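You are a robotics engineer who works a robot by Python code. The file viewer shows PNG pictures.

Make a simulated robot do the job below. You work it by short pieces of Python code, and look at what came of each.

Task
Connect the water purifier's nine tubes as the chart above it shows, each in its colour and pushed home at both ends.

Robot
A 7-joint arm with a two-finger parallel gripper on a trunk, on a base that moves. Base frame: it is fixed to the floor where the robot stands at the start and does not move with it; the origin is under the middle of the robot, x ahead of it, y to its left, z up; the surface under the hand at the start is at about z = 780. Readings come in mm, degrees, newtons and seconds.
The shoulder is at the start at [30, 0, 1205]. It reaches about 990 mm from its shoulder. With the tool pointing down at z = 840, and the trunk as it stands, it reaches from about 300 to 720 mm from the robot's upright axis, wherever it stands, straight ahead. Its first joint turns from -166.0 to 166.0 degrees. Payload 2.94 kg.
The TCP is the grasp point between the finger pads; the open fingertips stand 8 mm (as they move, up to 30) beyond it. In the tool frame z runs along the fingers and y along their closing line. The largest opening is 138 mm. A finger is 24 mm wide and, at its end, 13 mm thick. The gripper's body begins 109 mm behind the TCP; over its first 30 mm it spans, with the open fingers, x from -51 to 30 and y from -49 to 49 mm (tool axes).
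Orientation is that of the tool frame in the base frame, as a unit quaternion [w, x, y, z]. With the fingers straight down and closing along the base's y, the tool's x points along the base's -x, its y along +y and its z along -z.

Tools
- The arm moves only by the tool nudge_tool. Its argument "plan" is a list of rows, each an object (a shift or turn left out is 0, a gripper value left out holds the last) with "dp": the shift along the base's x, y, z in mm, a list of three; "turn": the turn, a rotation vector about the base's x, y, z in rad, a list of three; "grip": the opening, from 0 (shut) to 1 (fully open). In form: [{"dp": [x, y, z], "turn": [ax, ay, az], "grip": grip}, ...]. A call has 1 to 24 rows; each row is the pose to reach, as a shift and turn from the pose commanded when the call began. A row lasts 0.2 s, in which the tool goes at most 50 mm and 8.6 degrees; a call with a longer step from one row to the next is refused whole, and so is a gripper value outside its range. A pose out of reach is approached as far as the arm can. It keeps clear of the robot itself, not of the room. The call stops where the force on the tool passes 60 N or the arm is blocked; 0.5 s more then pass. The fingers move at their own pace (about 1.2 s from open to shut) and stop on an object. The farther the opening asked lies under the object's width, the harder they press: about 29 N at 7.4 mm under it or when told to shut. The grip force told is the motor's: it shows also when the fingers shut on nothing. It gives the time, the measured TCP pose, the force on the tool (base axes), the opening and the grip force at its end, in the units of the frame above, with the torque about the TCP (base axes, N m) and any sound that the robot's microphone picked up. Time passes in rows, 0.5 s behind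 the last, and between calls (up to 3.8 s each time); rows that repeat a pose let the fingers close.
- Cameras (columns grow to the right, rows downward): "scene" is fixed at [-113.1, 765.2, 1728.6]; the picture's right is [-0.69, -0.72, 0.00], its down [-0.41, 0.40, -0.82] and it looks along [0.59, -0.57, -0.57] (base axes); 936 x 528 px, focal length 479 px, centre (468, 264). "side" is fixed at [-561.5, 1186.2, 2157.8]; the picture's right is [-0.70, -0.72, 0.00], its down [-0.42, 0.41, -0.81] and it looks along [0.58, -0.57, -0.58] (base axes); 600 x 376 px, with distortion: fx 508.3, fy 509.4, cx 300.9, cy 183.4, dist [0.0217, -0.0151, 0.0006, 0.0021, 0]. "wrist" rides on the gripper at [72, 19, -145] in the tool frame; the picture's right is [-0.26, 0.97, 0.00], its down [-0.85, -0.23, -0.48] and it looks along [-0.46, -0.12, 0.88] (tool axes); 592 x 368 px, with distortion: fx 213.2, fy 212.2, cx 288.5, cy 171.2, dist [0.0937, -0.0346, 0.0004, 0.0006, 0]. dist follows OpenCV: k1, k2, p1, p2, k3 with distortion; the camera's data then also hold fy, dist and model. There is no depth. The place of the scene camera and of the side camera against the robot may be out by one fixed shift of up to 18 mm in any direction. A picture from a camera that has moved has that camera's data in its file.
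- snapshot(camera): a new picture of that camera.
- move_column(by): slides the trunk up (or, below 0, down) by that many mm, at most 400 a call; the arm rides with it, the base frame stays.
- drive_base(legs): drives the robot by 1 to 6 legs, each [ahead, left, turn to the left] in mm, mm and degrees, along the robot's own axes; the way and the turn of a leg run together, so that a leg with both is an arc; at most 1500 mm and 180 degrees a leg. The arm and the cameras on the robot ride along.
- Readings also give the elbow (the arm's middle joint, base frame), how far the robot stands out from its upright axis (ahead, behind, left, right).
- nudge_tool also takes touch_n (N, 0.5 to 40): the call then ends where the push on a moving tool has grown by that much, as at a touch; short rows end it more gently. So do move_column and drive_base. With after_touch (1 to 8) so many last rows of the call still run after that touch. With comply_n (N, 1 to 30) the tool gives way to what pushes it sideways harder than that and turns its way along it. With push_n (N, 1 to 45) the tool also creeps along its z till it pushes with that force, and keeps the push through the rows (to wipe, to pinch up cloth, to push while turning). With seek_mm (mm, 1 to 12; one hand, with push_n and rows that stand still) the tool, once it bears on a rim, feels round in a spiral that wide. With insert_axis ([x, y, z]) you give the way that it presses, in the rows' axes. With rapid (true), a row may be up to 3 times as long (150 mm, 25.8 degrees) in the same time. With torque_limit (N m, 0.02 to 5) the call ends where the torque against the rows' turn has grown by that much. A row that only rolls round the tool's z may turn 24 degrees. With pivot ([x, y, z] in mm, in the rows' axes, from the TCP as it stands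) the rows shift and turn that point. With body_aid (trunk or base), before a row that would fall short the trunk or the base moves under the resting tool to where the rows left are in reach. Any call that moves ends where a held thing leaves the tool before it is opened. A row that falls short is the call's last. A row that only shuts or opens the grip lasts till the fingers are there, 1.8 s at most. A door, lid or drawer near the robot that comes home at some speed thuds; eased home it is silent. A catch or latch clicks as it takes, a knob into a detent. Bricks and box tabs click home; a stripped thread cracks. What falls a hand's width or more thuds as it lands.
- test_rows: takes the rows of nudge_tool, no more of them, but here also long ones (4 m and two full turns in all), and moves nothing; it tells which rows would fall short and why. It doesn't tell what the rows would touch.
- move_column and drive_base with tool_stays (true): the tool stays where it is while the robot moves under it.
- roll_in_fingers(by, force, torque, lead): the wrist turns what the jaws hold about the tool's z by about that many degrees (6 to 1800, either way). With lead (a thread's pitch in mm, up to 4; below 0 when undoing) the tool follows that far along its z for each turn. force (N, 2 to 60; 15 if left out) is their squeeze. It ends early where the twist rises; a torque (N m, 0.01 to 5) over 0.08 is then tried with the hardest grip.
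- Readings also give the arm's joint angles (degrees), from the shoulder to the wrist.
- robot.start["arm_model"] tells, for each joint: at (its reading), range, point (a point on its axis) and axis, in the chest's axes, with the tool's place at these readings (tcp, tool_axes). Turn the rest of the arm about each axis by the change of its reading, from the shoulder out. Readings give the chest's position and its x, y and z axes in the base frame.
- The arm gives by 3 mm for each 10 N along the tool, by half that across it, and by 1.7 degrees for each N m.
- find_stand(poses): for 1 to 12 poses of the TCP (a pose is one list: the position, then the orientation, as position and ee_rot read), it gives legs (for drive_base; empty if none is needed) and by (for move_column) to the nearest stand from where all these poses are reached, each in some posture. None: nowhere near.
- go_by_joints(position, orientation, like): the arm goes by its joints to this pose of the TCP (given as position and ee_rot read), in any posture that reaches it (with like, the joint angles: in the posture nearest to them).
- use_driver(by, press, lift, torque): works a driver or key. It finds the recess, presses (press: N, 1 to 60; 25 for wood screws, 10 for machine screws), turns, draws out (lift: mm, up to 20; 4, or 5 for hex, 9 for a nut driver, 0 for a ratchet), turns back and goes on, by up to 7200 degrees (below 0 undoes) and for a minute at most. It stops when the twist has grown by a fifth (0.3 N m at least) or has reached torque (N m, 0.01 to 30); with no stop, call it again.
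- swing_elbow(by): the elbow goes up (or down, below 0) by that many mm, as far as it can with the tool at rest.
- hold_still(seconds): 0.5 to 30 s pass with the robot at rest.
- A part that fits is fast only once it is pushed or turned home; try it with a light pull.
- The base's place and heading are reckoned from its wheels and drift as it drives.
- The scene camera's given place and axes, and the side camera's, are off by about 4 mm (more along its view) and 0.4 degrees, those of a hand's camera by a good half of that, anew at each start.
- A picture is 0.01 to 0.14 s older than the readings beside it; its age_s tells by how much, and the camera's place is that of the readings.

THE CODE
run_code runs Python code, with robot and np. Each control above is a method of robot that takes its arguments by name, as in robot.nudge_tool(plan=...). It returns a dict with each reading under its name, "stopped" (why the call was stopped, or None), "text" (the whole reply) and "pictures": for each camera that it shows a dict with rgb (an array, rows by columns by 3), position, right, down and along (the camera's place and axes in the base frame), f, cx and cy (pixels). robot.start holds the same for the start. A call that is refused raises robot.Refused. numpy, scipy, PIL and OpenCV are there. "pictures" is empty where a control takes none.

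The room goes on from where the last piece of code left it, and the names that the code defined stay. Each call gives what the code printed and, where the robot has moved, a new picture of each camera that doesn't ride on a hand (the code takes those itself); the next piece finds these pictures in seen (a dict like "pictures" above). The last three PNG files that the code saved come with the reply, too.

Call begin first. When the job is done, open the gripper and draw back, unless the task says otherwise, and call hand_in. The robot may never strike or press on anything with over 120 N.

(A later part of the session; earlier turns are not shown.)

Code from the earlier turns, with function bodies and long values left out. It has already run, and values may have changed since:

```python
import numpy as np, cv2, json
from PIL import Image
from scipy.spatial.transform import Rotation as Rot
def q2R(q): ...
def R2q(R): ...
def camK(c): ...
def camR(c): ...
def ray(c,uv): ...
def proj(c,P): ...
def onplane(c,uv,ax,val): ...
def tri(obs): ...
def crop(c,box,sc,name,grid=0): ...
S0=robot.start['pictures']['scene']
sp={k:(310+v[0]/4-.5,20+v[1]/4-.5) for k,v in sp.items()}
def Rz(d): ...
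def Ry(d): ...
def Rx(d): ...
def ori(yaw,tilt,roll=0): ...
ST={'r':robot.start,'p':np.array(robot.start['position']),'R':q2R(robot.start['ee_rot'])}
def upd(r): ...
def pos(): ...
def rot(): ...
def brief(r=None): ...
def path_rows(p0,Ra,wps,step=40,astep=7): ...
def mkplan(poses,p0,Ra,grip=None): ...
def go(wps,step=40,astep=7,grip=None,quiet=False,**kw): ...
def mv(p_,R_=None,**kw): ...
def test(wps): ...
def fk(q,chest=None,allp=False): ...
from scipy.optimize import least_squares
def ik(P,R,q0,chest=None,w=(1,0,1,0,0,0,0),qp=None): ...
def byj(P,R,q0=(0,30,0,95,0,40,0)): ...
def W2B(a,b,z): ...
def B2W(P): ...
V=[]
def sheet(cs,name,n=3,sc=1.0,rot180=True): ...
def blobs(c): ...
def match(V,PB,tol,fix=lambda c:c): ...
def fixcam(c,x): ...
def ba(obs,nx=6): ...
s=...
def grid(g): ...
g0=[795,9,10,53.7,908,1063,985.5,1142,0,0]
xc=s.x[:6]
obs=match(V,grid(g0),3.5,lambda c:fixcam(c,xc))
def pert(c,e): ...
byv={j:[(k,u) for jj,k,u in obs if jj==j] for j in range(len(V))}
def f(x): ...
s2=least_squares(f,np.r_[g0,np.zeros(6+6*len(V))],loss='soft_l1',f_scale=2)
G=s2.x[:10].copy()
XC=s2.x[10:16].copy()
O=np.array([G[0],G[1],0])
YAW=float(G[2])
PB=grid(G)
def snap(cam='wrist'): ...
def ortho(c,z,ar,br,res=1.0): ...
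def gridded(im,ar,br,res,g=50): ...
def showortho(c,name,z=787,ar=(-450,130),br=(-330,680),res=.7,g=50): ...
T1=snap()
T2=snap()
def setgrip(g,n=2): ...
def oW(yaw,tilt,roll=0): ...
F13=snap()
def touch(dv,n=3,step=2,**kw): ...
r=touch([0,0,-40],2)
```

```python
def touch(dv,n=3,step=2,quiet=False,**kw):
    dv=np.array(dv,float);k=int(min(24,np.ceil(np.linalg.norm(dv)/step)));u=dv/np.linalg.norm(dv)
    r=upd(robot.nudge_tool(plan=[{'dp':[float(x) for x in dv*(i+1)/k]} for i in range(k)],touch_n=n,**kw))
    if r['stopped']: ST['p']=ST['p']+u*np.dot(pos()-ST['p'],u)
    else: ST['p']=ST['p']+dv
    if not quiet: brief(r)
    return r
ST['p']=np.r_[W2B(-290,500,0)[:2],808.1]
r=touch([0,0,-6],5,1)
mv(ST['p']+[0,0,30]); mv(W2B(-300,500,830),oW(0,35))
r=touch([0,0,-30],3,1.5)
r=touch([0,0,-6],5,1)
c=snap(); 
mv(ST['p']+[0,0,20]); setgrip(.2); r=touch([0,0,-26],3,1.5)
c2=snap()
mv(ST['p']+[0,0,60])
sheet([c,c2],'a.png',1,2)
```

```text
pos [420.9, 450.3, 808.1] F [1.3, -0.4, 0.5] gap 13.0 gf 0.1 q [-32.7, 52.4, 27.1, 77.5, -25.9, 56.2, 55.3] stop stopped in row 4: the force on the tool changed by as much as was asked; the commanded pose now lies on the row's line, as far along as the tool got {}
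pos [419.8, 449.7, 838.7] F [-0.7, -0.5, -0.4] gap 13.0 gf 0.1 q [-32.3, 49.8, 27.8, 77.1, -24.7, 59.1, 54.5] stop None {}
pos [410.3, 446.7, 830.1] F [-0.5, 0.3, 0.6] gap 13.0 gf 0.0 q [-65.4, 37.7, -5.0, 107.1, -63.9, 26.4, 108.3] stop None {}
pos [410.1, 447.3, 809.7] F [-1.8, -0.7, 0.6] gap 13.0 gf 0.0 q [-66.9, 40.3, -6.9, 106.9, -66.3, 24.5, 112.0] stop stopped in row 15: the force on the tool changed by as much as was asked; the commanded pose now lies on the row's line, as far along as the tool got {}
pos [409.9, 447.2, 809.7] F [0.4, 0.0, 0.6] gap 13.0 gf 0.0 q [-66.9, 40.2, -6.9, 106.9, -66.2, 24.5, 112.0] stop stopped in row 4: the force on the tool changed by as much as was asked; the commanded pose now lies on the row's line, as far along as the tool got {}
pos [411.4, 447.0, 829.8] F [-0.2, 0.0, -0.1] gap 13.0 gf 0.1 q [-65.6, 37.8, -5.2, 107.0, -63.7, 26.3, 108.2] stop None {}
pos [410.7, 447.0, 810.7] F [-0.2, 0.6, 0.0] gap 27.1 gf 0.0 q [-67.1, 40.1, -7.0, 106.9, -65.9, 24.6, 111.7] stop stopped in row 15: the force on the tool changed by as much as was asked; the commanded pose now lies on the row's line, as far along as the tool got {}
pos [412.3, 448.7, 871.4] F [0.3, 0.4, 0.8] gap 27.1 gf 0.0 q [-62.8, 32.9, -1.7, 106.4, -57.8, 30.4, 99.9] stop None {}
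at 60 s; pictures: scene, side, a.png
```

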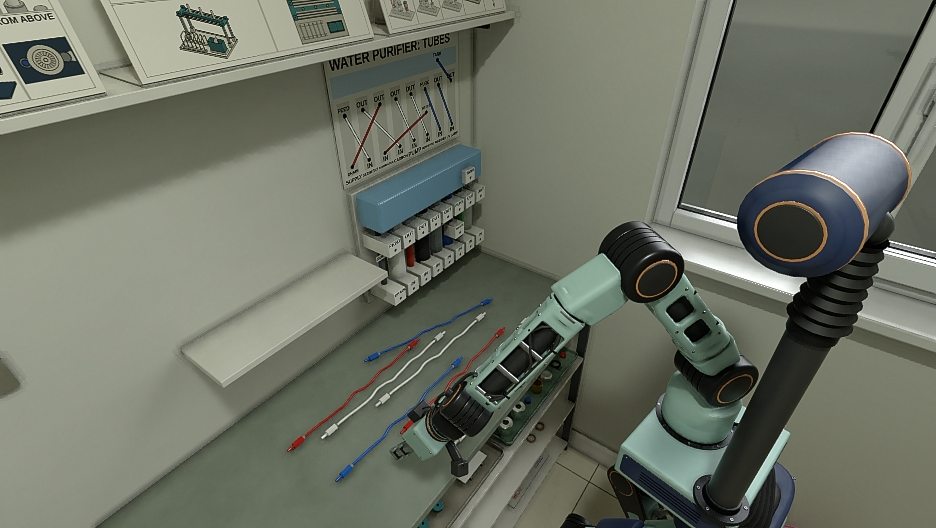

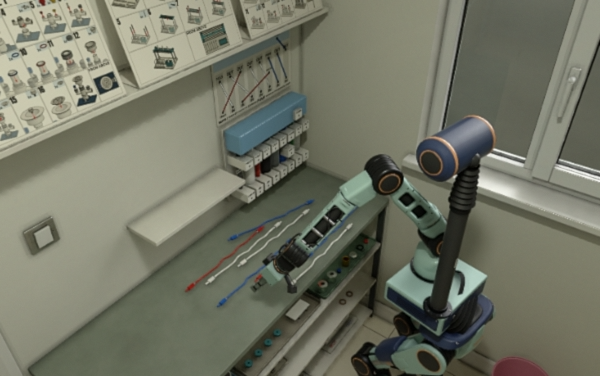

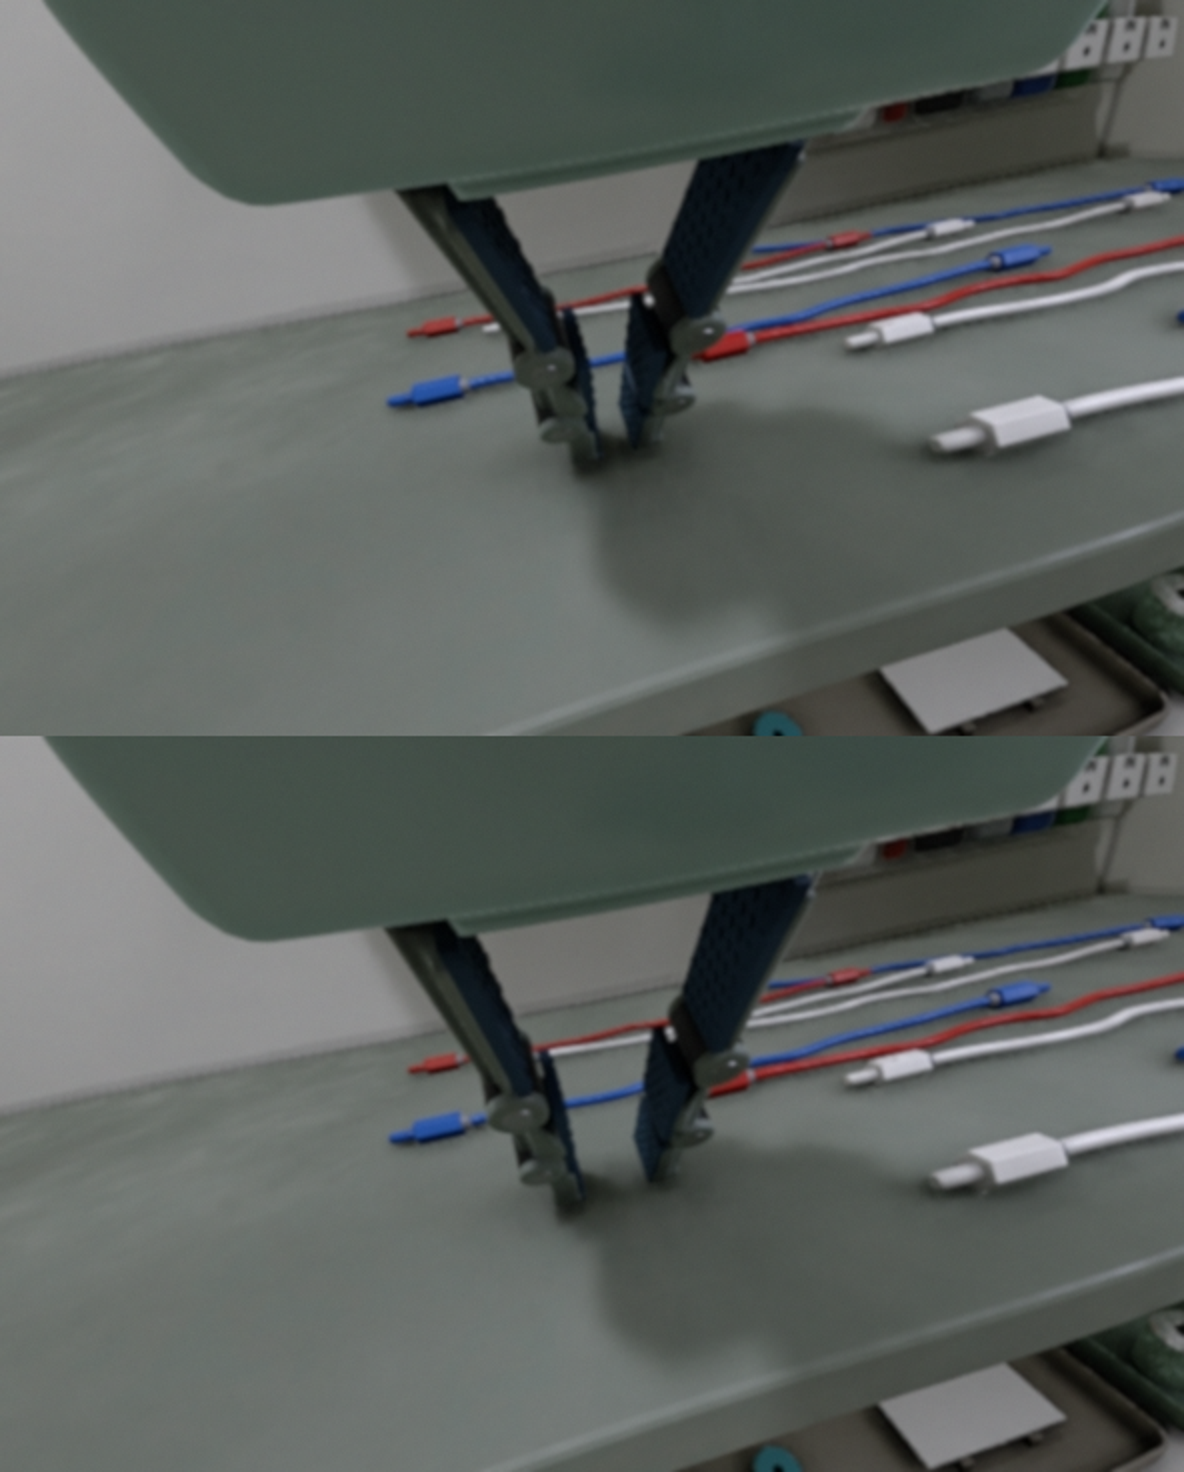

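```python
ZT=779.5
mv(W2B(-230,200,960),oW(0,10),grip=0.6)
r=upd(robot.move_column(by=-70)); ST['p']=ST['p']+[0,0,-70]; brief()
mv(W2B(-224,10,860),oW(-90,-10))
c=snap(); C1=c
showortho(c,'a.png',z=786,ar=(-275,-175),br=(-20,110),res=.1,g=10)
Image.fromarray(c['rgb'][::-1,::-1]).resize((1480,920),Image.BICUBIC).save('b.png')
```

```text
pos [534.5, 164.6, 963.4] F [0.2, -0.7, -0.1] gap 82.7 gf 0.1 q [-4.4, 22.4, 18.3, 98.6, -11.1, 50.6, 16.9] stop None {}
pos [534.5, 165.3, 893.9] F [0.1, -0.5, -0.6] gap 82.7 gf 0.0 q [-3.5, 22.6, 19.6, 99.0, -12.2, 50.2, 18.0] stop None {}
pos [573.7, -20.5, 863.2] F [-0.1, -0.3, -0.4] gap 82.7 gf 0.1 q [7.3, 34.0, 0.4, 84.3, 10.6, 64.7, 68.5] stop None {}
at 67 s; pictures: scene, side, a.png, b.png
```

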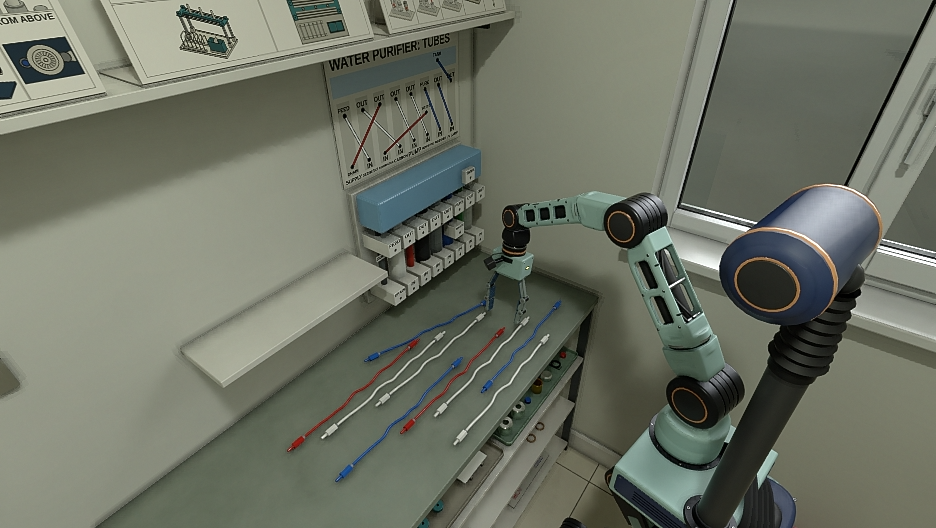

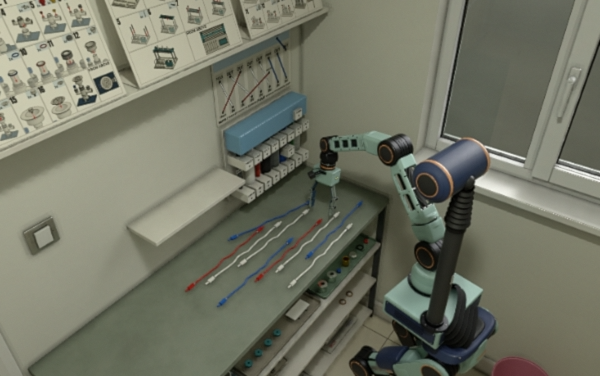

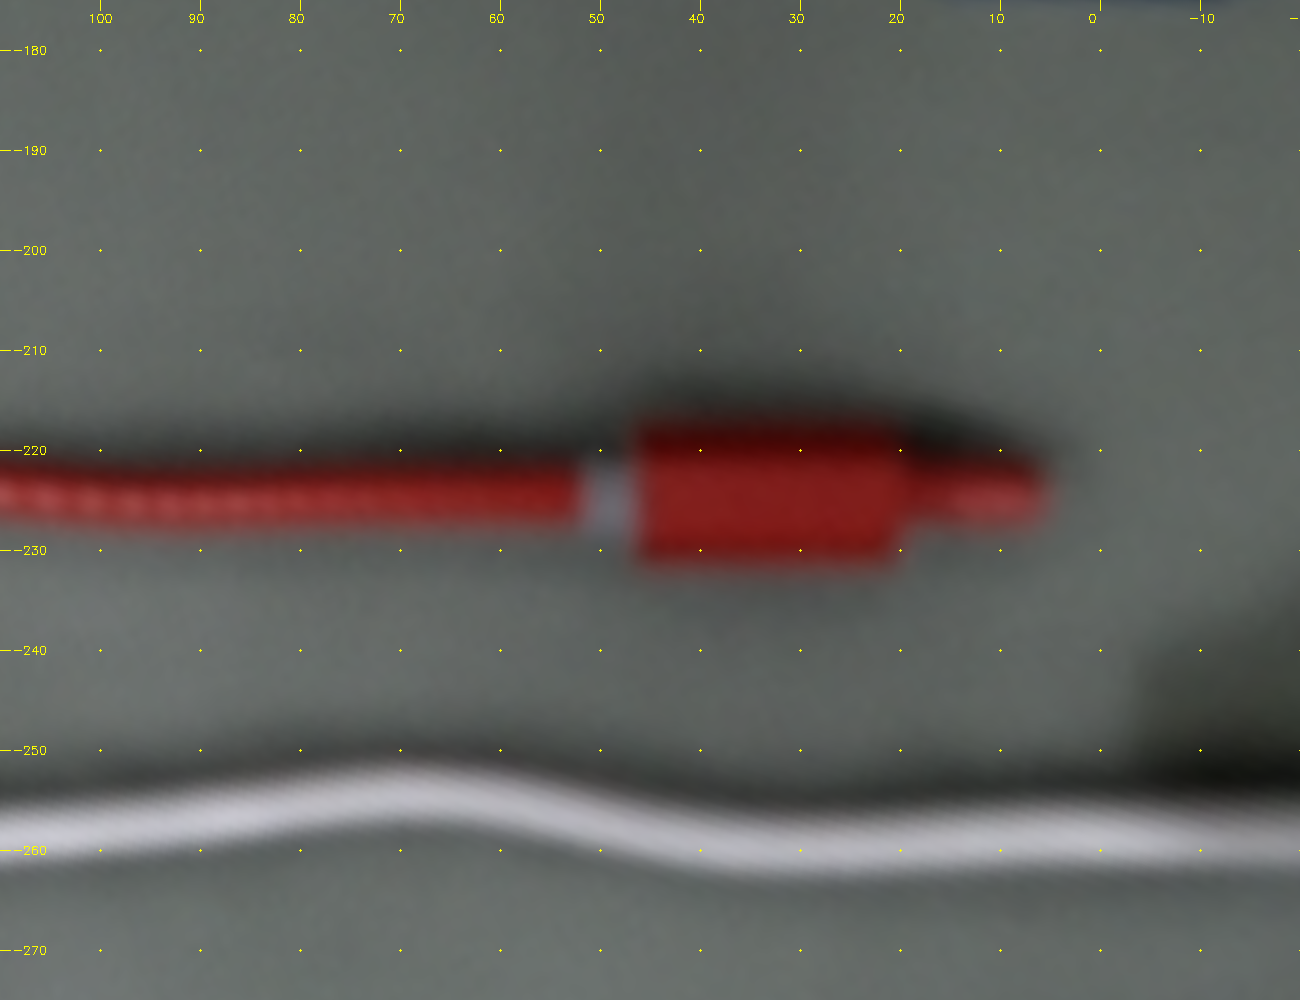

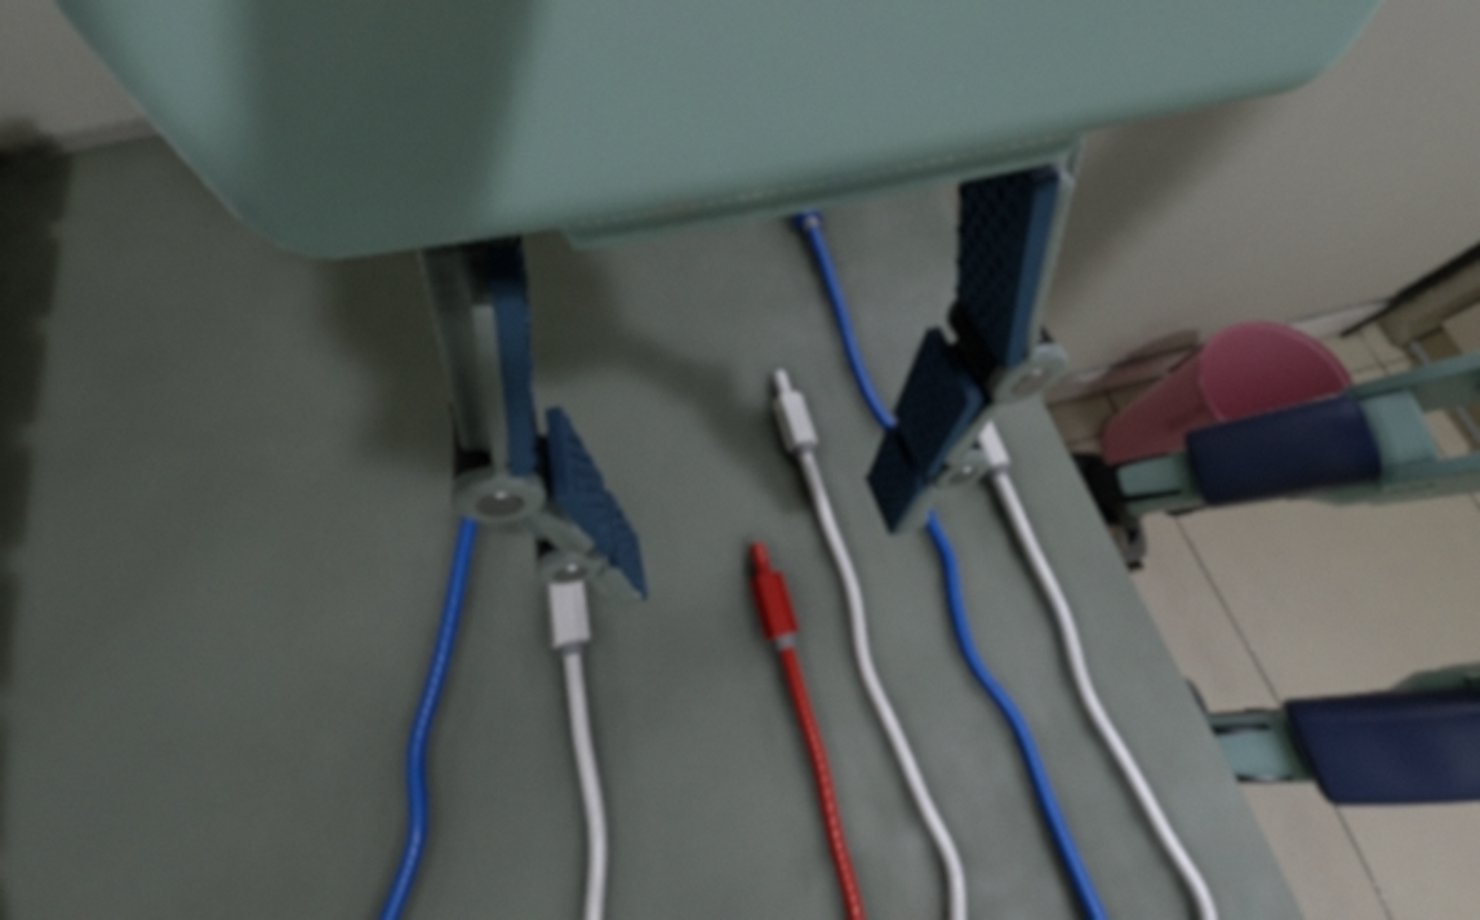

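```python
DIM=dict(Lb=25.,Rb=7.4,Ls=15.,rs=3.2)
def plug_parts(F,d,roll=0,D=None,tube=True):
    D=D or DIM
    d=np.array(d,float);d/=np.linalg.norm(d);e1=np.cross([0,0,1.],d);e1/=np.linalg.norm(e1);e2=np.cross(d,e1)
    def ring(s,r,n,ph=0):
        t=np.arange(n)*2*np.pi/n+np.radians(ph); return F+s*d+r*(np.outer(np.cos(t),e1)+np.outer(np.sin(t),e2))
    parts=[np.vstack([ring(0,D['Rb'],6,roll),ring(-D['Lb'],D['Rb'],6,roll)]),
           np.vstack([ring(0,D['rs'],12),ring(D['Ls']-1,D['rs'],12),ring(D['Ls'],D['rs']-1,12)])]
    col=np.vstack([ring(-D['Lb'],3.8,12),ring(-D['Lb']-5,3.8,12)])
    tb=np.vstack([ring(-D['Lb']-5,3.2,12),ring(-D['Lb']-22,3.2,12)])
    return parts,col,tb
def hull_alpha(uv,X,Y,sig):
    h=cv2.convexHull(uv.astype(np.float32),returnPoints=False)[:,0];h=uv[h]
    e=np.roll(h,-1,0)-h;L=np.linalg.norm(e,axis=1);ok=L>1e-6;h=h[ok];e=e[ok]/L[ok,None]
    n=np.c_[e[:,1],-e[:,0]]
    if ((h.mean(0)-h)*n).sum(1).mean()>0:n=-n
    sd=np.max((X[...,None]-h[:,0])*n[:,0]+(Y[...,None]-h[:,1])*n[:,1],-1)
    return sd
def score(rgb,col):
    f=rgb.astype(np.float32)
    if col=='r': return np.clip((f[...,0]-f[...,1])/55,0,1)
    if col=='b': return np.clip((f[...,2]-f[...,0]-3)/60,0,1)
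    g=f.min(2); return g
def dirW(yaw,pitch=0): return Rz(YAW+yaw)@np.array([np.cos(np.radians(pitch)),0,np.sin(np.radians(pitch))])
def prep(c,col,F,d,pad=9):
    parts,cl,tb=plug_parts(F,d);uv=proj(c,np.vstack(parts+[tb]))
    x0,y0=np.maximum(np.floor(uv.min(0)-pad).astype(int),0);x1,y1=np.ceil(uv.max(0)+pad).astype(int)
    x1=min(x1,c['rgb'].shape[1]);y1=min(y1,c['rgb'].shape[0])
    sc=score(c['rgb'][y0:y1,x0:x1],col)
    if col=='w':
        bg=np.median(sc);fg=np.percentile(sc,97); sc=np.clip((sc-bg)/(0.8*(fg-bg)),0,1)
    X,Y=np.meshgrid(np.arange(x0,x1,1.),np.arange(y0,y1,1.))
    return X,Y,sc
def resid(c,pr,F,d,roll=0,D=None,sig=1.0,col='r'):
    X,Y,sc=pr;parts,cl,tb=plug_parts(F,d,roll,D)
    sd=np.min([hull_alpha(proj(c,p_),X,Y,sig) for p_ in parts+[tb]+([cl] if col=='w' else [])],0)
    return (1/(1+np.exp(np.clip(sd/sig*1.7,-30,30)))-sc).ravel()
def fitplug(cs,col,a,b,yaw,z=None,pitch=0,free=False,name=None):
    z=ZT+6.5 if z is None else z
    x=np.array([a,b,yaw,z,pitch],float);nf=5 if free else 3
    for sig,pad in ((3,16),(1.0,6)):
        prs=[prep(c,col,W2B(x[0],x[1],x[3]),dirW(x[2],x[4]),pad) for c in cs]
        def f(y):
            y=np.r_[y,x[nf:]]
            return np.concatenate([resid(c,pr,W2B(y[0],y[1],y[3]),dirW(y[2],y[4]),sig=sig,col=col) for c,pr in zip(cs,prs)])
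        s=least_squares(lambda dx:f(x[:nf]+dx-100),np.full(nf,100.),diff_step=1e-3,loss='soft_l1',f_scale=.3); x[:nf]+=s.x-100
    if name: overlay(cs,W2B(x[0],x[1],x[3]),dirW(x[2],x[4]),name)
    return x
def overlay(cs,F,d,name,half=45,sc=7,extra=None,roll=0):
    ims=[]
    for c in cs:
        u=proj(c,F-8*np.array(d))[0];x0,y0=(np.round(u)-half).astype(int)
        im=np.array(Image.fromarray(c['rgb']).crop((x0,y0,x0+2*half,y0+2*half)).resize((2*half*sc,)*2,Image.BICUBIC))
        parts,cl,tb=plug_parts(F,d,roll)
        for p_ in parts:
            h=cv2.convexHull(((proj(c,p_)-[x0,y0]+.5)*sc).astype(np.int32)); cv2.polylines(im,[h],True,(0,255,0),1)
        for e in (extra or []):
            cv2.drawMarker(im,tuple(int(t) for t in (proj(c,e)[0]-[x0,y0]+.5)*sc),(255,255,0),cv2.MARKER_CROSS,10,1)
        ims.append(im[::-1,::-1] if 'dist' in c and c['rgb'].shape[1]==592 else im)
    Image.fromarray(np.hstack(ims)).save(name)
print(fitplug([C1],'r',-224.5,20,-90))
TILT=35
def grasp_tcp(F,d,R,back=21.5,up=None):
    "lower pad corner sits `back` behind the plug's front face, 5.3 under its axis"
    d=np.array(d);e2=np.cross(d,np.cross([0,0,1.],d));e2/=np.linalg.norm(e2)
    return F-back*d-5.3*e2-R@np.array([12.,0,29.])
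R_=oW(-90,TILT);P_=grasp_tcp(W2B(-224.5,20,786),dirW(-90),R_); print(P_)
mv(P_+[0,0,30],R_,grip=0.3)
C2=snap()
print(fitplug([C2],'r',-224.5,20,-90))
x=fitplug([C1,C2],'r',-224.5,20,-90,free=True,name='a.png');print(x)
```

```text
[-224.56   21.57  -89.92  786.      0.  ]
[565.06  16.2  811.34]
pos [565.8, 17.9, 843.4] F [-0.4, 0.0, -0.8] gap 41.0 gf 0.0 q [-30.1, 36.9, -16.2, 92.1, -29.4, 59.9, 113.8] stop None {}
[-225.41   21.69  -90.1   786.      0.  ]
[-224.73   21.89  -89.12  787.49    4.99]
at 69 s; pictures: scene, side, a.png
```

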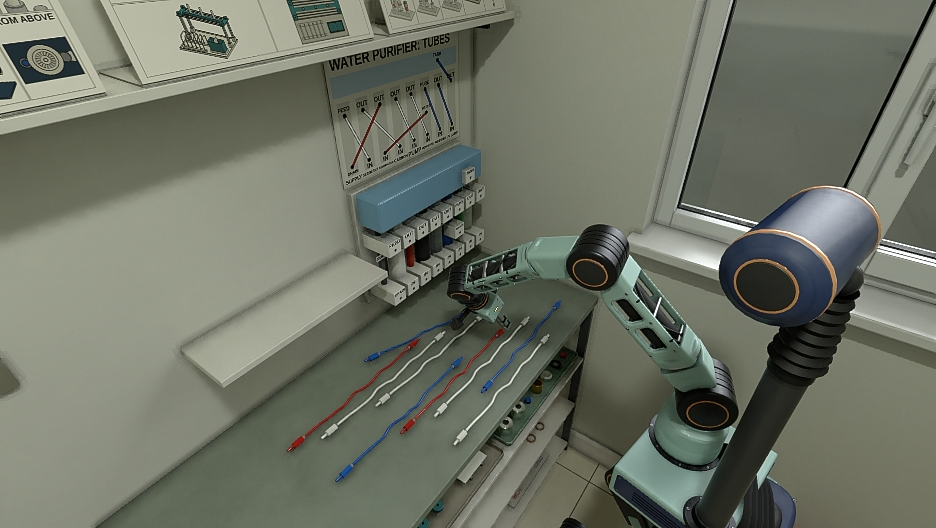

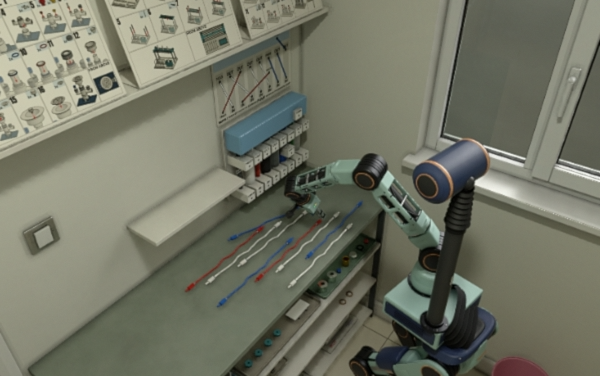

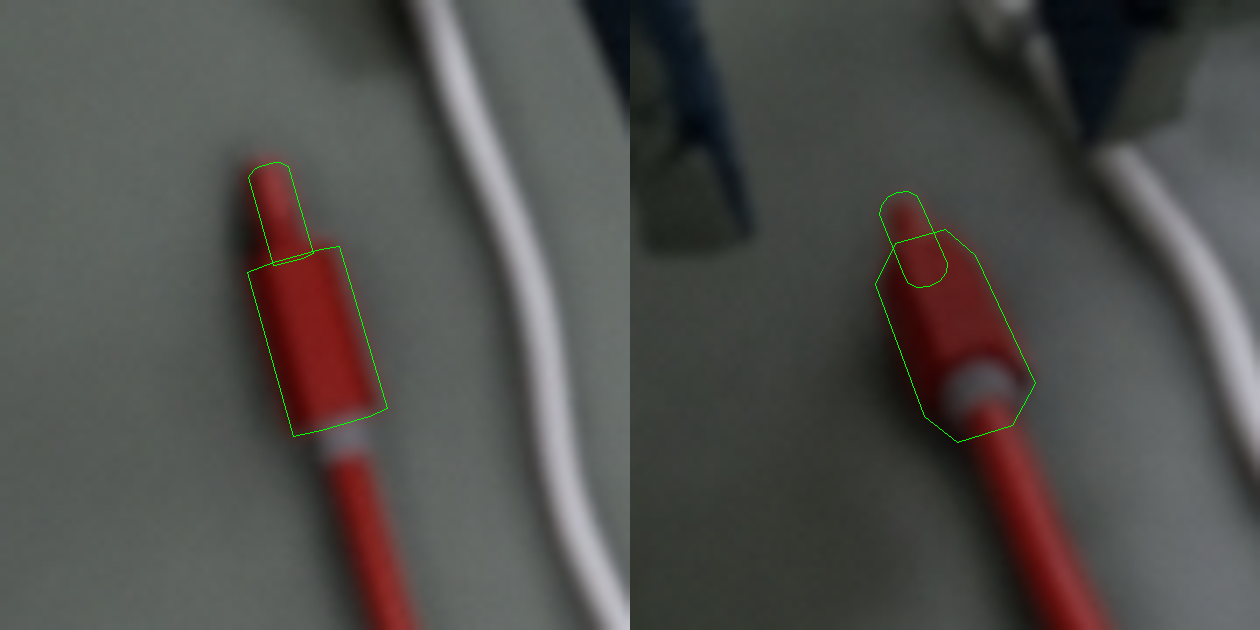

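```python
def sg(sd,sig): return 1/(1+np.exp(np.clip(sd/sig*1.7,-30,30)))
def model_alpha(c,X,Y,F,d,roll=0,D=None,sig=1.0,col='r'):
    parts,cl,tb=plug_parts(F,d,roll,D)
    sb=np.min([hull_alpha(proj(c,p_),X,Y,sig) for p_ in parts],0)
    sc_=hull_alpha(proj(c,cl),X,Y,sig);st=hull_alpha(proj(c,tb),X,Y,sig)
    if col=='w': return np.maximum(sg(np.minimum(sb,st),sig),0.5*sg(sc_,sig))
    return np.clip(np.maximum(sg(sb,sig)-sg(sc_,sig),0)+sg(st,sig),0,1)
def resid(c,pr,F,d,roll=0,D=None,sig=1.0,col='r'):
    X,Y,sc=pr
    return (model_alpha(c,X,Y,F,d,roll,D,sig,col)-sc).ravel()
def score(rgb,col):
    f=rgb.astype(np.float32)
    if col=='r': s=f[...,0]-f[...,1]
    elif col=='b': s=f[...,2]-f[...,0]-3
    else: return f.min(2)
    s=np.clip(s,0,None); m=cv2.dilate(s,np.ones((5,5)))
    return np.clip(s/np.maximum(m*.92,35),0,1)
cs=[C1,C2];prs=[prep(c,'r',W2B(-224.7,21,786),dirW(-90),6) for c in cs]
def f(y):
    y=y-100;D=dict(Lb=25+y[3],Rb=7.4+y[4],Ls=15+y[5],rs=3.2)
    return np.concatenate([resid(c,pr,W2B(-224.7+y[0]+i*y[6],21+y[1],786+y[7]),dirW(-90+y[2]),D=D) for i,(c,pr) in enumerate(zip(cs,prs))])
s=least_squares(f,np.full(8,100.),diff_step=1e-3);print(s.x-100)
y=s.x-100;DIM.update(Lb=25+y[3],Rb=7.4+y[4],Ls=15+y[5]);print(DIM)
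x=fitplug([C1,C2],'r',-224.5,20,-90,name='a.png');print(x)
```

```text
[ 0.45  0.13  0.26  1.75 -0.29 -0.5  -0.62  1.37]
{'Lb': np.float64(26.74558877260337), 'Rb': np.float64(7.1116358049189845), 'Ls': np.float64(14.50078183099619), 'rs': 3.2}
[-224.69   20.45  -89.57  786.      0.  ]
at 69 s; pictures: a.png
```

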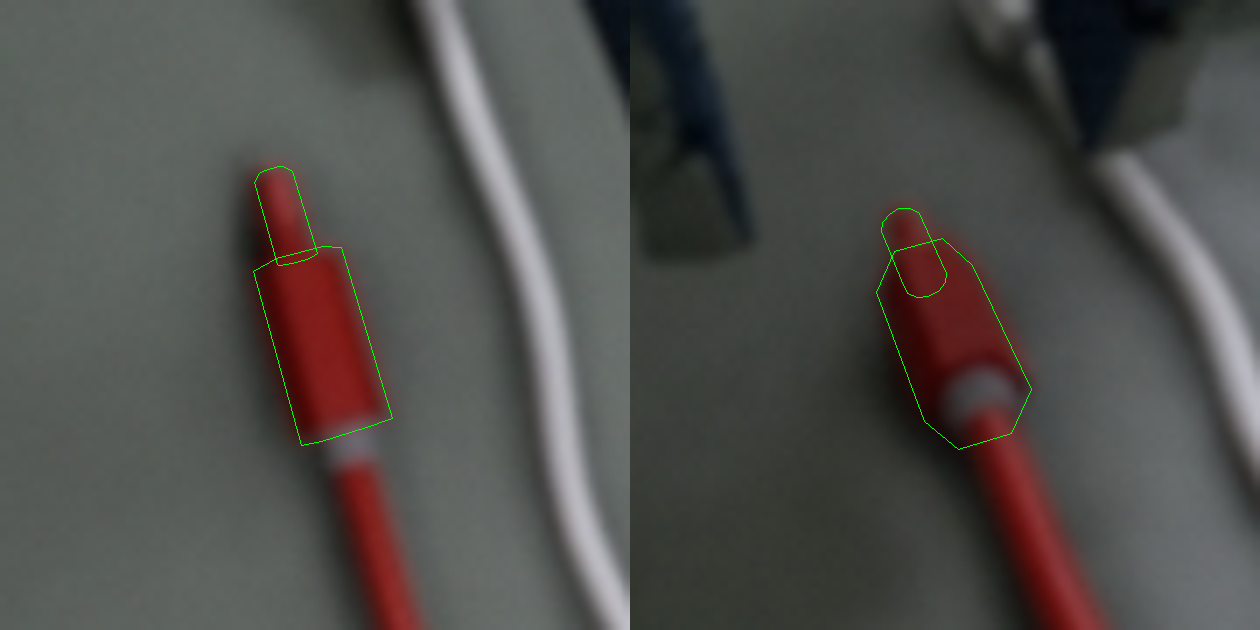

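```python
DIM.update(Lb=26.,Rb=7.3,Ls=15.)
def go(wps,step=40,astep=7,grip=None,quiet=False,sync=.35,**kw):
    poses=path_rows(ST['p'],ST['R'],wps,step,astep)
    while poses:
        ch=poses[:24];poses=poses[24:]
        r=upd(robot.nudge_tool(plan=mkplan(ch,ST['p'],ST['R'],grip),**kw))
        if r['stopped']:
            ST['p']=pos();ST['R']=rot();brief(r);raise RuntimeError('STOPPED '+r['stopped'])
        ST['p'],ST['R']=ch[-1]
        e=np.linalg.norm(pos()-ST['p']);ea=np.degrees(Rot.from_matrix(rot()@ST['R'].T).magnitude())
        if e>8 or ea>3:
            print('OFF',e,ea,r['text']); raise RuntimeError('off')
        if np.linalg.norm(r['force'])<2.5 and sync:
            ST['p']=ST['p']+sync*(pos()-ST['p'])
            ST['R']=Rot.from_rotvec(sync*Rot.from_matrix(rot()@ST['R'].T).as_rotvec()).as_matrix()@ST['R']
    if not quiet: brief(r)
    return r
x=fitplug([C1,C2],'r',-224.5,20,-90);print(x)
F_=W2B(x[0],x[1],786);d_=dirW(x[2]);R_=oW(x[2],TILT);P_=grasp_tcp(F_,d_,R_,back=22)
mv(P_+[0,0,18],R_,grip=0.2); mv(P_+[0,0,8],R_); C3=snap()
x3=fitplug([C3],'r',x[0],x[1],x[2]);print(x3)
touch([0,0,-12],2.5,1.5)
zt=pos()[2]
mv(ST['p']+[0,0,1.0],sync=0)
C4=snap()
setgrip(0,3);brief()
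C5=snap()
overlay([C4,C5],F_,d_,'a.png')
```

```text
[-224.69   20.97  -89.55  786.      0.  ]
pos [565.5, 19.0, 832.5] F [-0.2, 0.4, -0.3] gap 27.9 gf 0.1 q [-30.4, 37.9, -16.2, 92.8, -29.7, 58.4, 114.5] stop None {}
pos [565.6, 18.6, 822.2] F [0.0, -1.4, -0.2] gap 27.9 gf 0.0 q [-30.5, 38.8, -16.3, 93.3, -29.8, 57.1, 115.3] stop None {}
[-224.56   19.72  -89.68  786.      0.  ]
pos [564.7, 17.8, 811.1] F [1.2, 0.3, 0.1] gap 27.9 gf 0.1 q [-30.5, 39.8, -16.4, 93.6, -29.8, 56.0, 115.9] stop stopped in row 8: the force on the tool changed by as much as was asked; the commanded pose now lies on the row's line, as far along as the tool got {}
pos [563.9, 17.4, 811.6] F [0.0, 0.2, 0.5] gap 27.9 gf 0.0 q [-30.6, 39.7, -16.4, 93.8, -29.8, 55.9, 115.9] stop None {}
pos [563.9, 18.1, 812.6] F [-0.5, -1.0, 0.9] gap 15.3 gf 28.9 q [-30.3, 39.5, -16.3, 93.8, -29.8, 55.9, 115.4] stop None {}
at 74 s; pictures: scene, side, a.png
```

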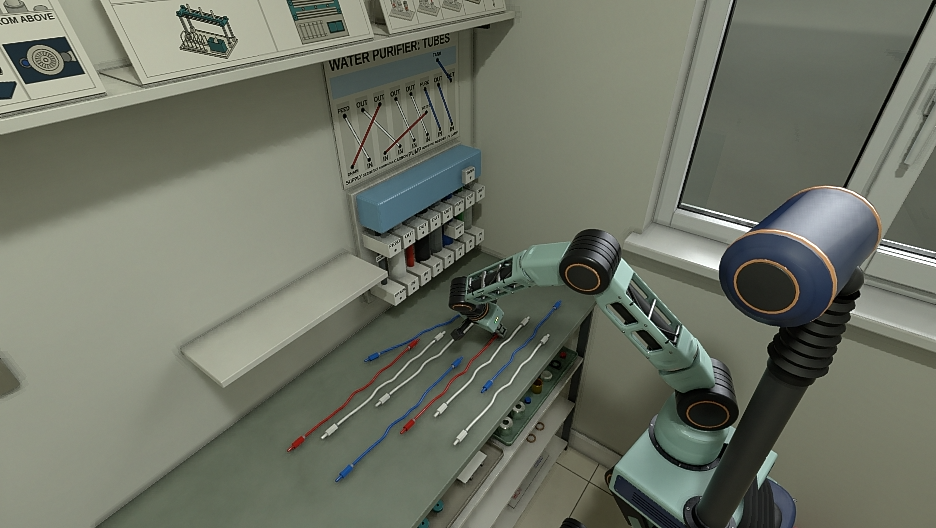

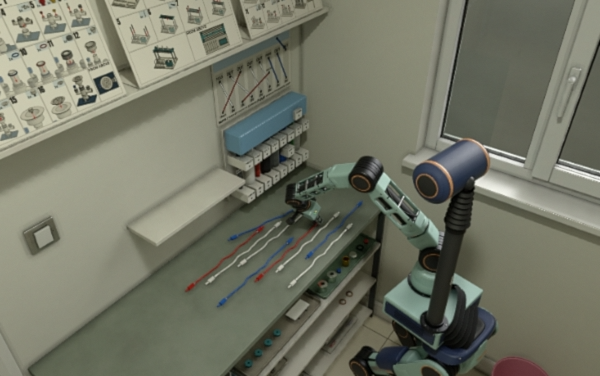

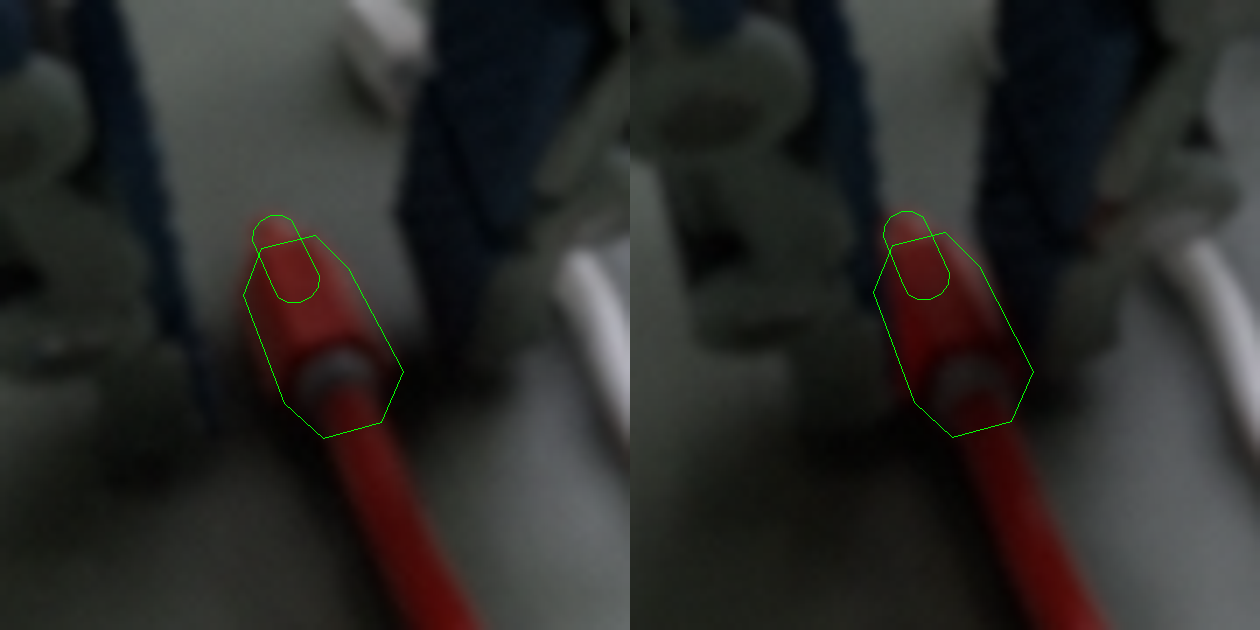

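```python
DIM.update(Rb=7.9)
Pg=ST['p'].copy();Rg=ST['R'].copy()
HF=Rg.T@(np.r_[F_[:2],Pg[2]-24.7]-Pg); Hd=Rg.T@d_; print(HF,Hd)
mv(ST['p']+[0,0,120],step=20); C6=snap(); S6=snap('scene')
mv(ST['p']+[0,0,160]+Rz(YAW)@[0,100,0],step=20); C7=snap(); S7=snap('scene')
def crop_hand(cs,name,sc=7,half=45):
    ims=[]
    for c in cs:
        im=np.array(Image.fromarray(c['rgb']).crop((285-half,140-half,285+half,140+half)).resize((2*half*sc,)*2,Image.BICUBIC))[::-1,::-1]
        ims.append(np.clip(255*(im/255.)**.7,0,255).astype(np.uint8))
    Image.fromarray(np.hstack(ims)).save(name)
crop_hand([C5,C6,C7],'a.png',6)
Image.fromarray(np.hstack([S6['rgb'][150:500,300:620],S7['rgb'][150:500,300:620]])).resize((1600,875),Image.BICUBIC).save('b.png')
Image.fromarray(C7['rgb'][::-1,::-1]).resize((1184,736),Image.BICUBIC).save('c.png')
```

```text
[-9.66 -0.49 36.91] [-0.82  0.    0.57]
pos [564.3, 17.5, 931.4] F [-0.1, 0.3, -0.4] gap 15.3 gf 29.2 q [-30.6, 29.9, -16.7, 87.7, -28.3, 69.2, 106.8] stop None {}
pos [546.0, 116.6, 1092.6] F [0.1, 1.0, -0.5] gap 15.3 gf 29.3 q [-37.4, 30.0, -14.9, 60.5, -26.6, 98.0, 101.3] stop None {}
at 78 s; pictures: scene, side, a.png, b.png, c.png
```

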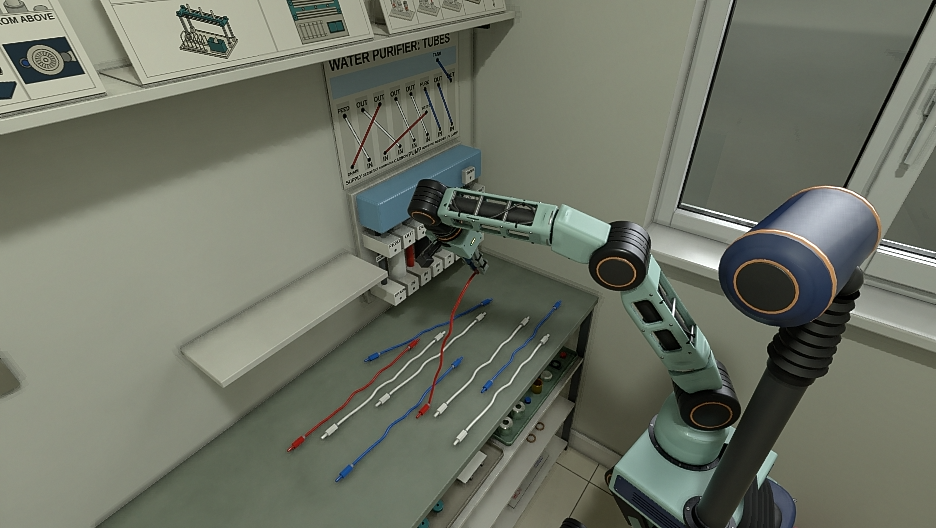

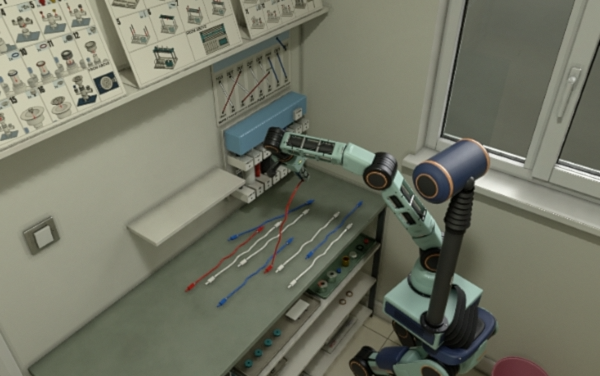

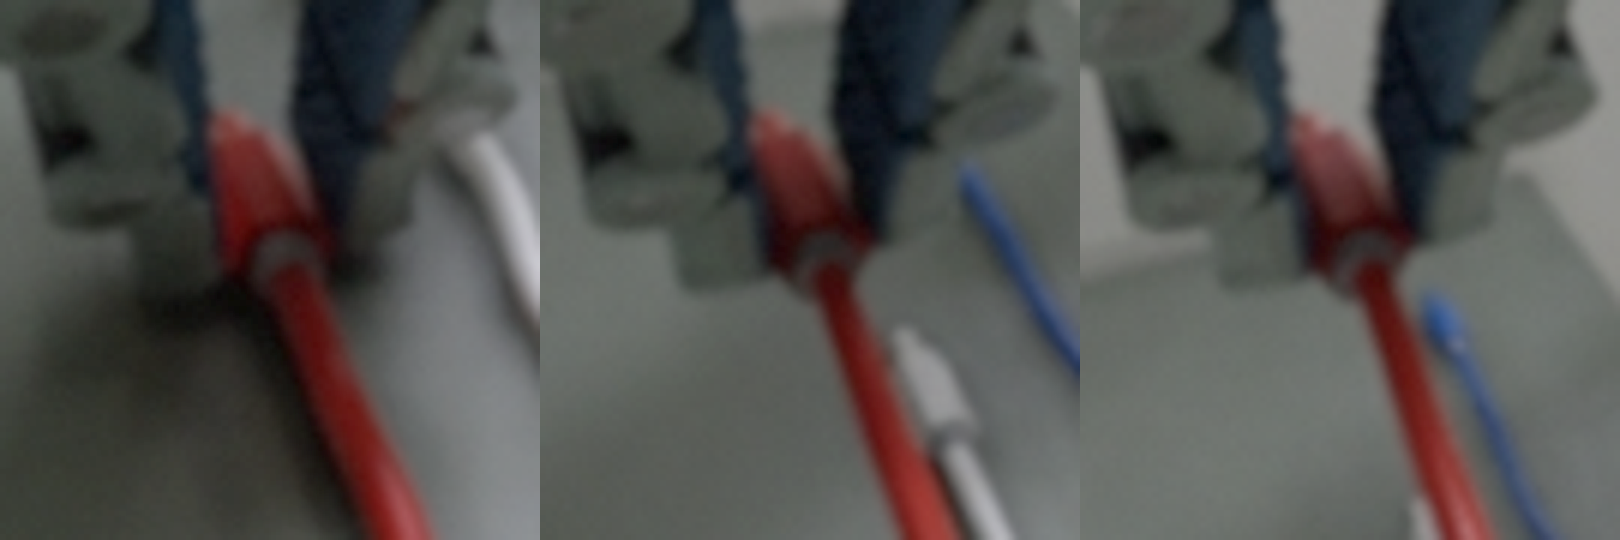

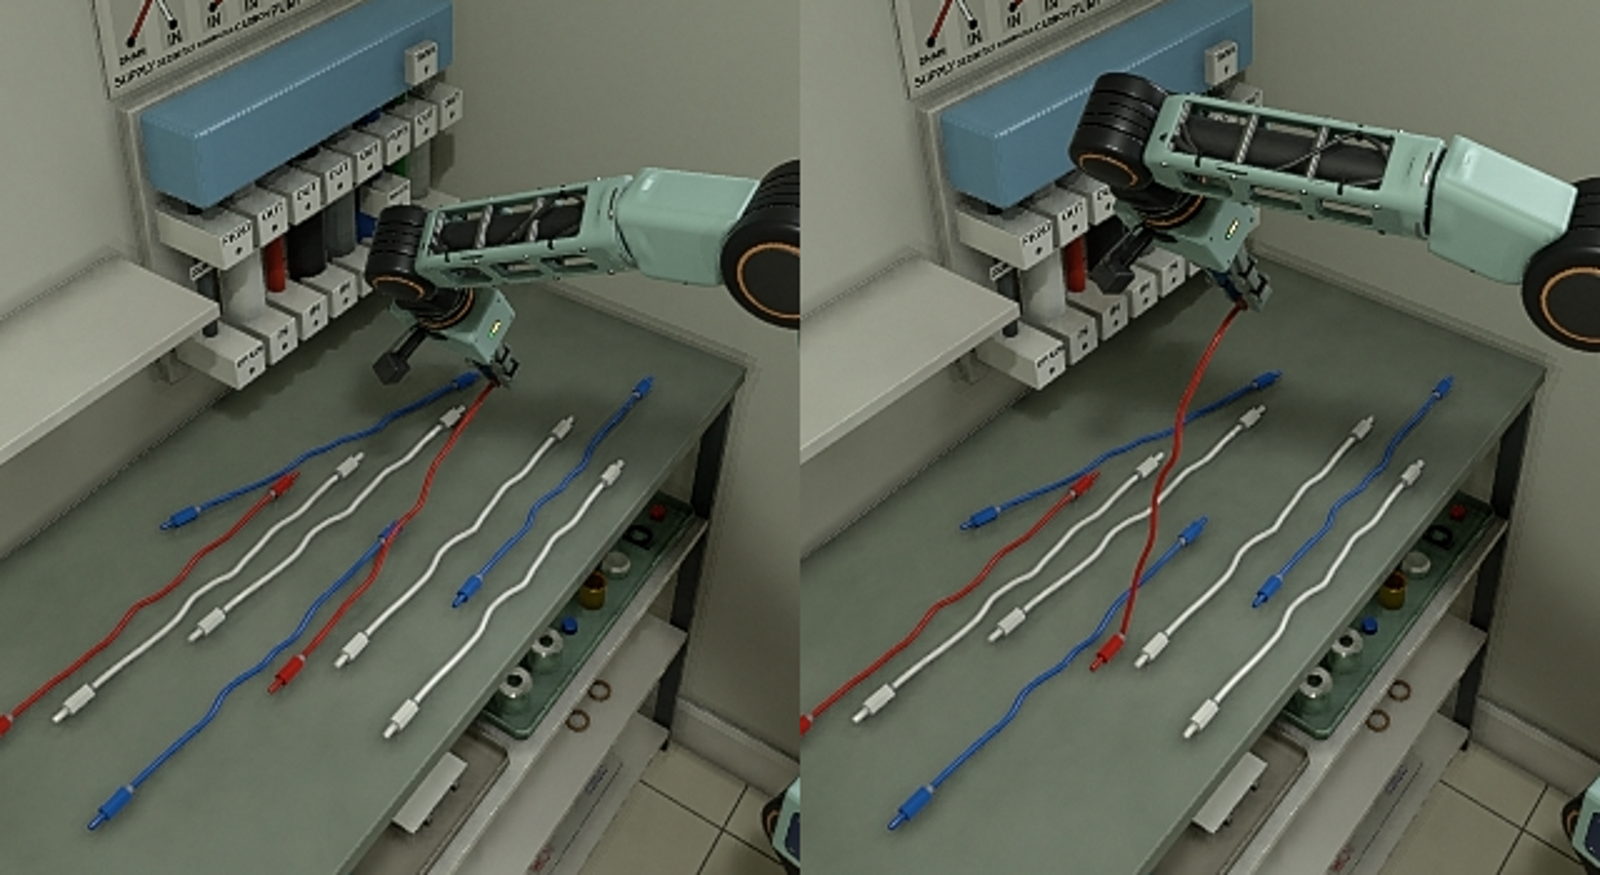

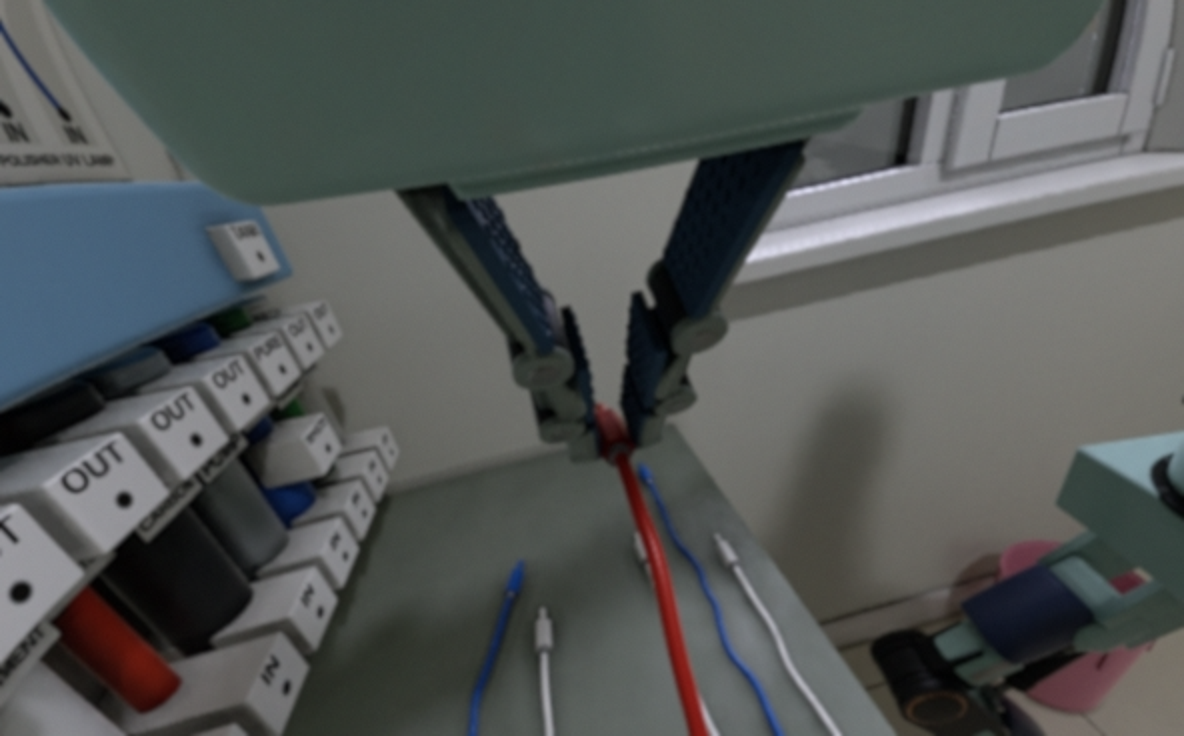

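```python
pts=[(PB[k],np.array(sp[k])) for k in sp]
# plug tips: seen in scene ortho (a,b) -> true (wrist ortho)
for (sa,sb),(ta,tb_) in [((-205.5,611),(-194.5,615.5)),((-236,446),(-224.5,450)),((-269,363.5),(-256.5,368.5)),((-318.5,241),(-305,244.5)),((-236.5,1.5),(-224.6,6)),((-312,-205),(-299,-198)),((-354.5,-47),(-340.5,-39)),((-99.5,560),(-88,566)),((-64.5,626),(-54,631))]:
    pts.append((W2B(ta,tb_,787),proj(S0,W2B(sa,sb,787))[0]))
def f(x): 
    c=fixcam(S0,x); return np.r_[np.concatenate([proj(c,P)[0]-u for P,u in pts])/.4,x[:3]/12,x[3:]/.5]
s=least_squares(f,np.zeros(6));XS=s.x;print(XS,np.abs(s.fun[:-6]).max()*.4)
def snap(cam='wrist'):
    c=robot.snapshot(camera=cam)['pictures'][cam]
    if cam=='wrist':
        c=fixcam(c,XC); c['r']=ST['r']
    if cam=='scene': c=fixcam(c,XS)
    return c
def planeview(c,o,u,v,ur,vr,res=.7):
    uu=np.arange(ur[0],ur[1],res);vv=np.arange(vr[1],vr[0],-res);U,Vv=np.meshgrid(uu,vv)
    P=o+U.reshape(-1,1)*u+Vv.reshape(-1,1)*v
    uv=proj(c,P).astype(np.float32).reshape(U.shape+(2,))
    im=cv2.remap(c['rgb'],uv[...,0],uv[...,1],cv2.INTER_CUBIC)
    for a in np.arange(np.ceil(ur[0]/50)*50,ur[1],50):
        for b in np.arange(np.ceil(vr[0]/50)*50,vr[1],50): cv2.circle(im,(int((a-ur[0])/res),int((vr[1]-b)/res)),1,(255,255,0),-1)
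        cv2.putText(im,str(int(a)),(int((a-ur[0])/res)-10,12),0,.4,(255,255,0),1)
    for b in np.arange(np.ceil(vr[0]/50)*50,vr[1],50): cv2.putText(im,str(int(b)),(2,int((vr[1]-b)/res)+4),0,.4,(255,255,0),1)
    return im
ims=[planeview(fixcam(S,XS),W2B(-224.5,0,0),Rz(YAW)@[0,-1,0],np.array([0,0,1.]),(-500,50),(750,1150)) for S in (S6,S7)]
Image.fromarray(np.hstack(ims)).save('a.png')
```

```text
[-3.97 26.06  2.38 -1.23  0.33 -0.46] 1.496682909402125
at 78 s; pictures: a.png
```

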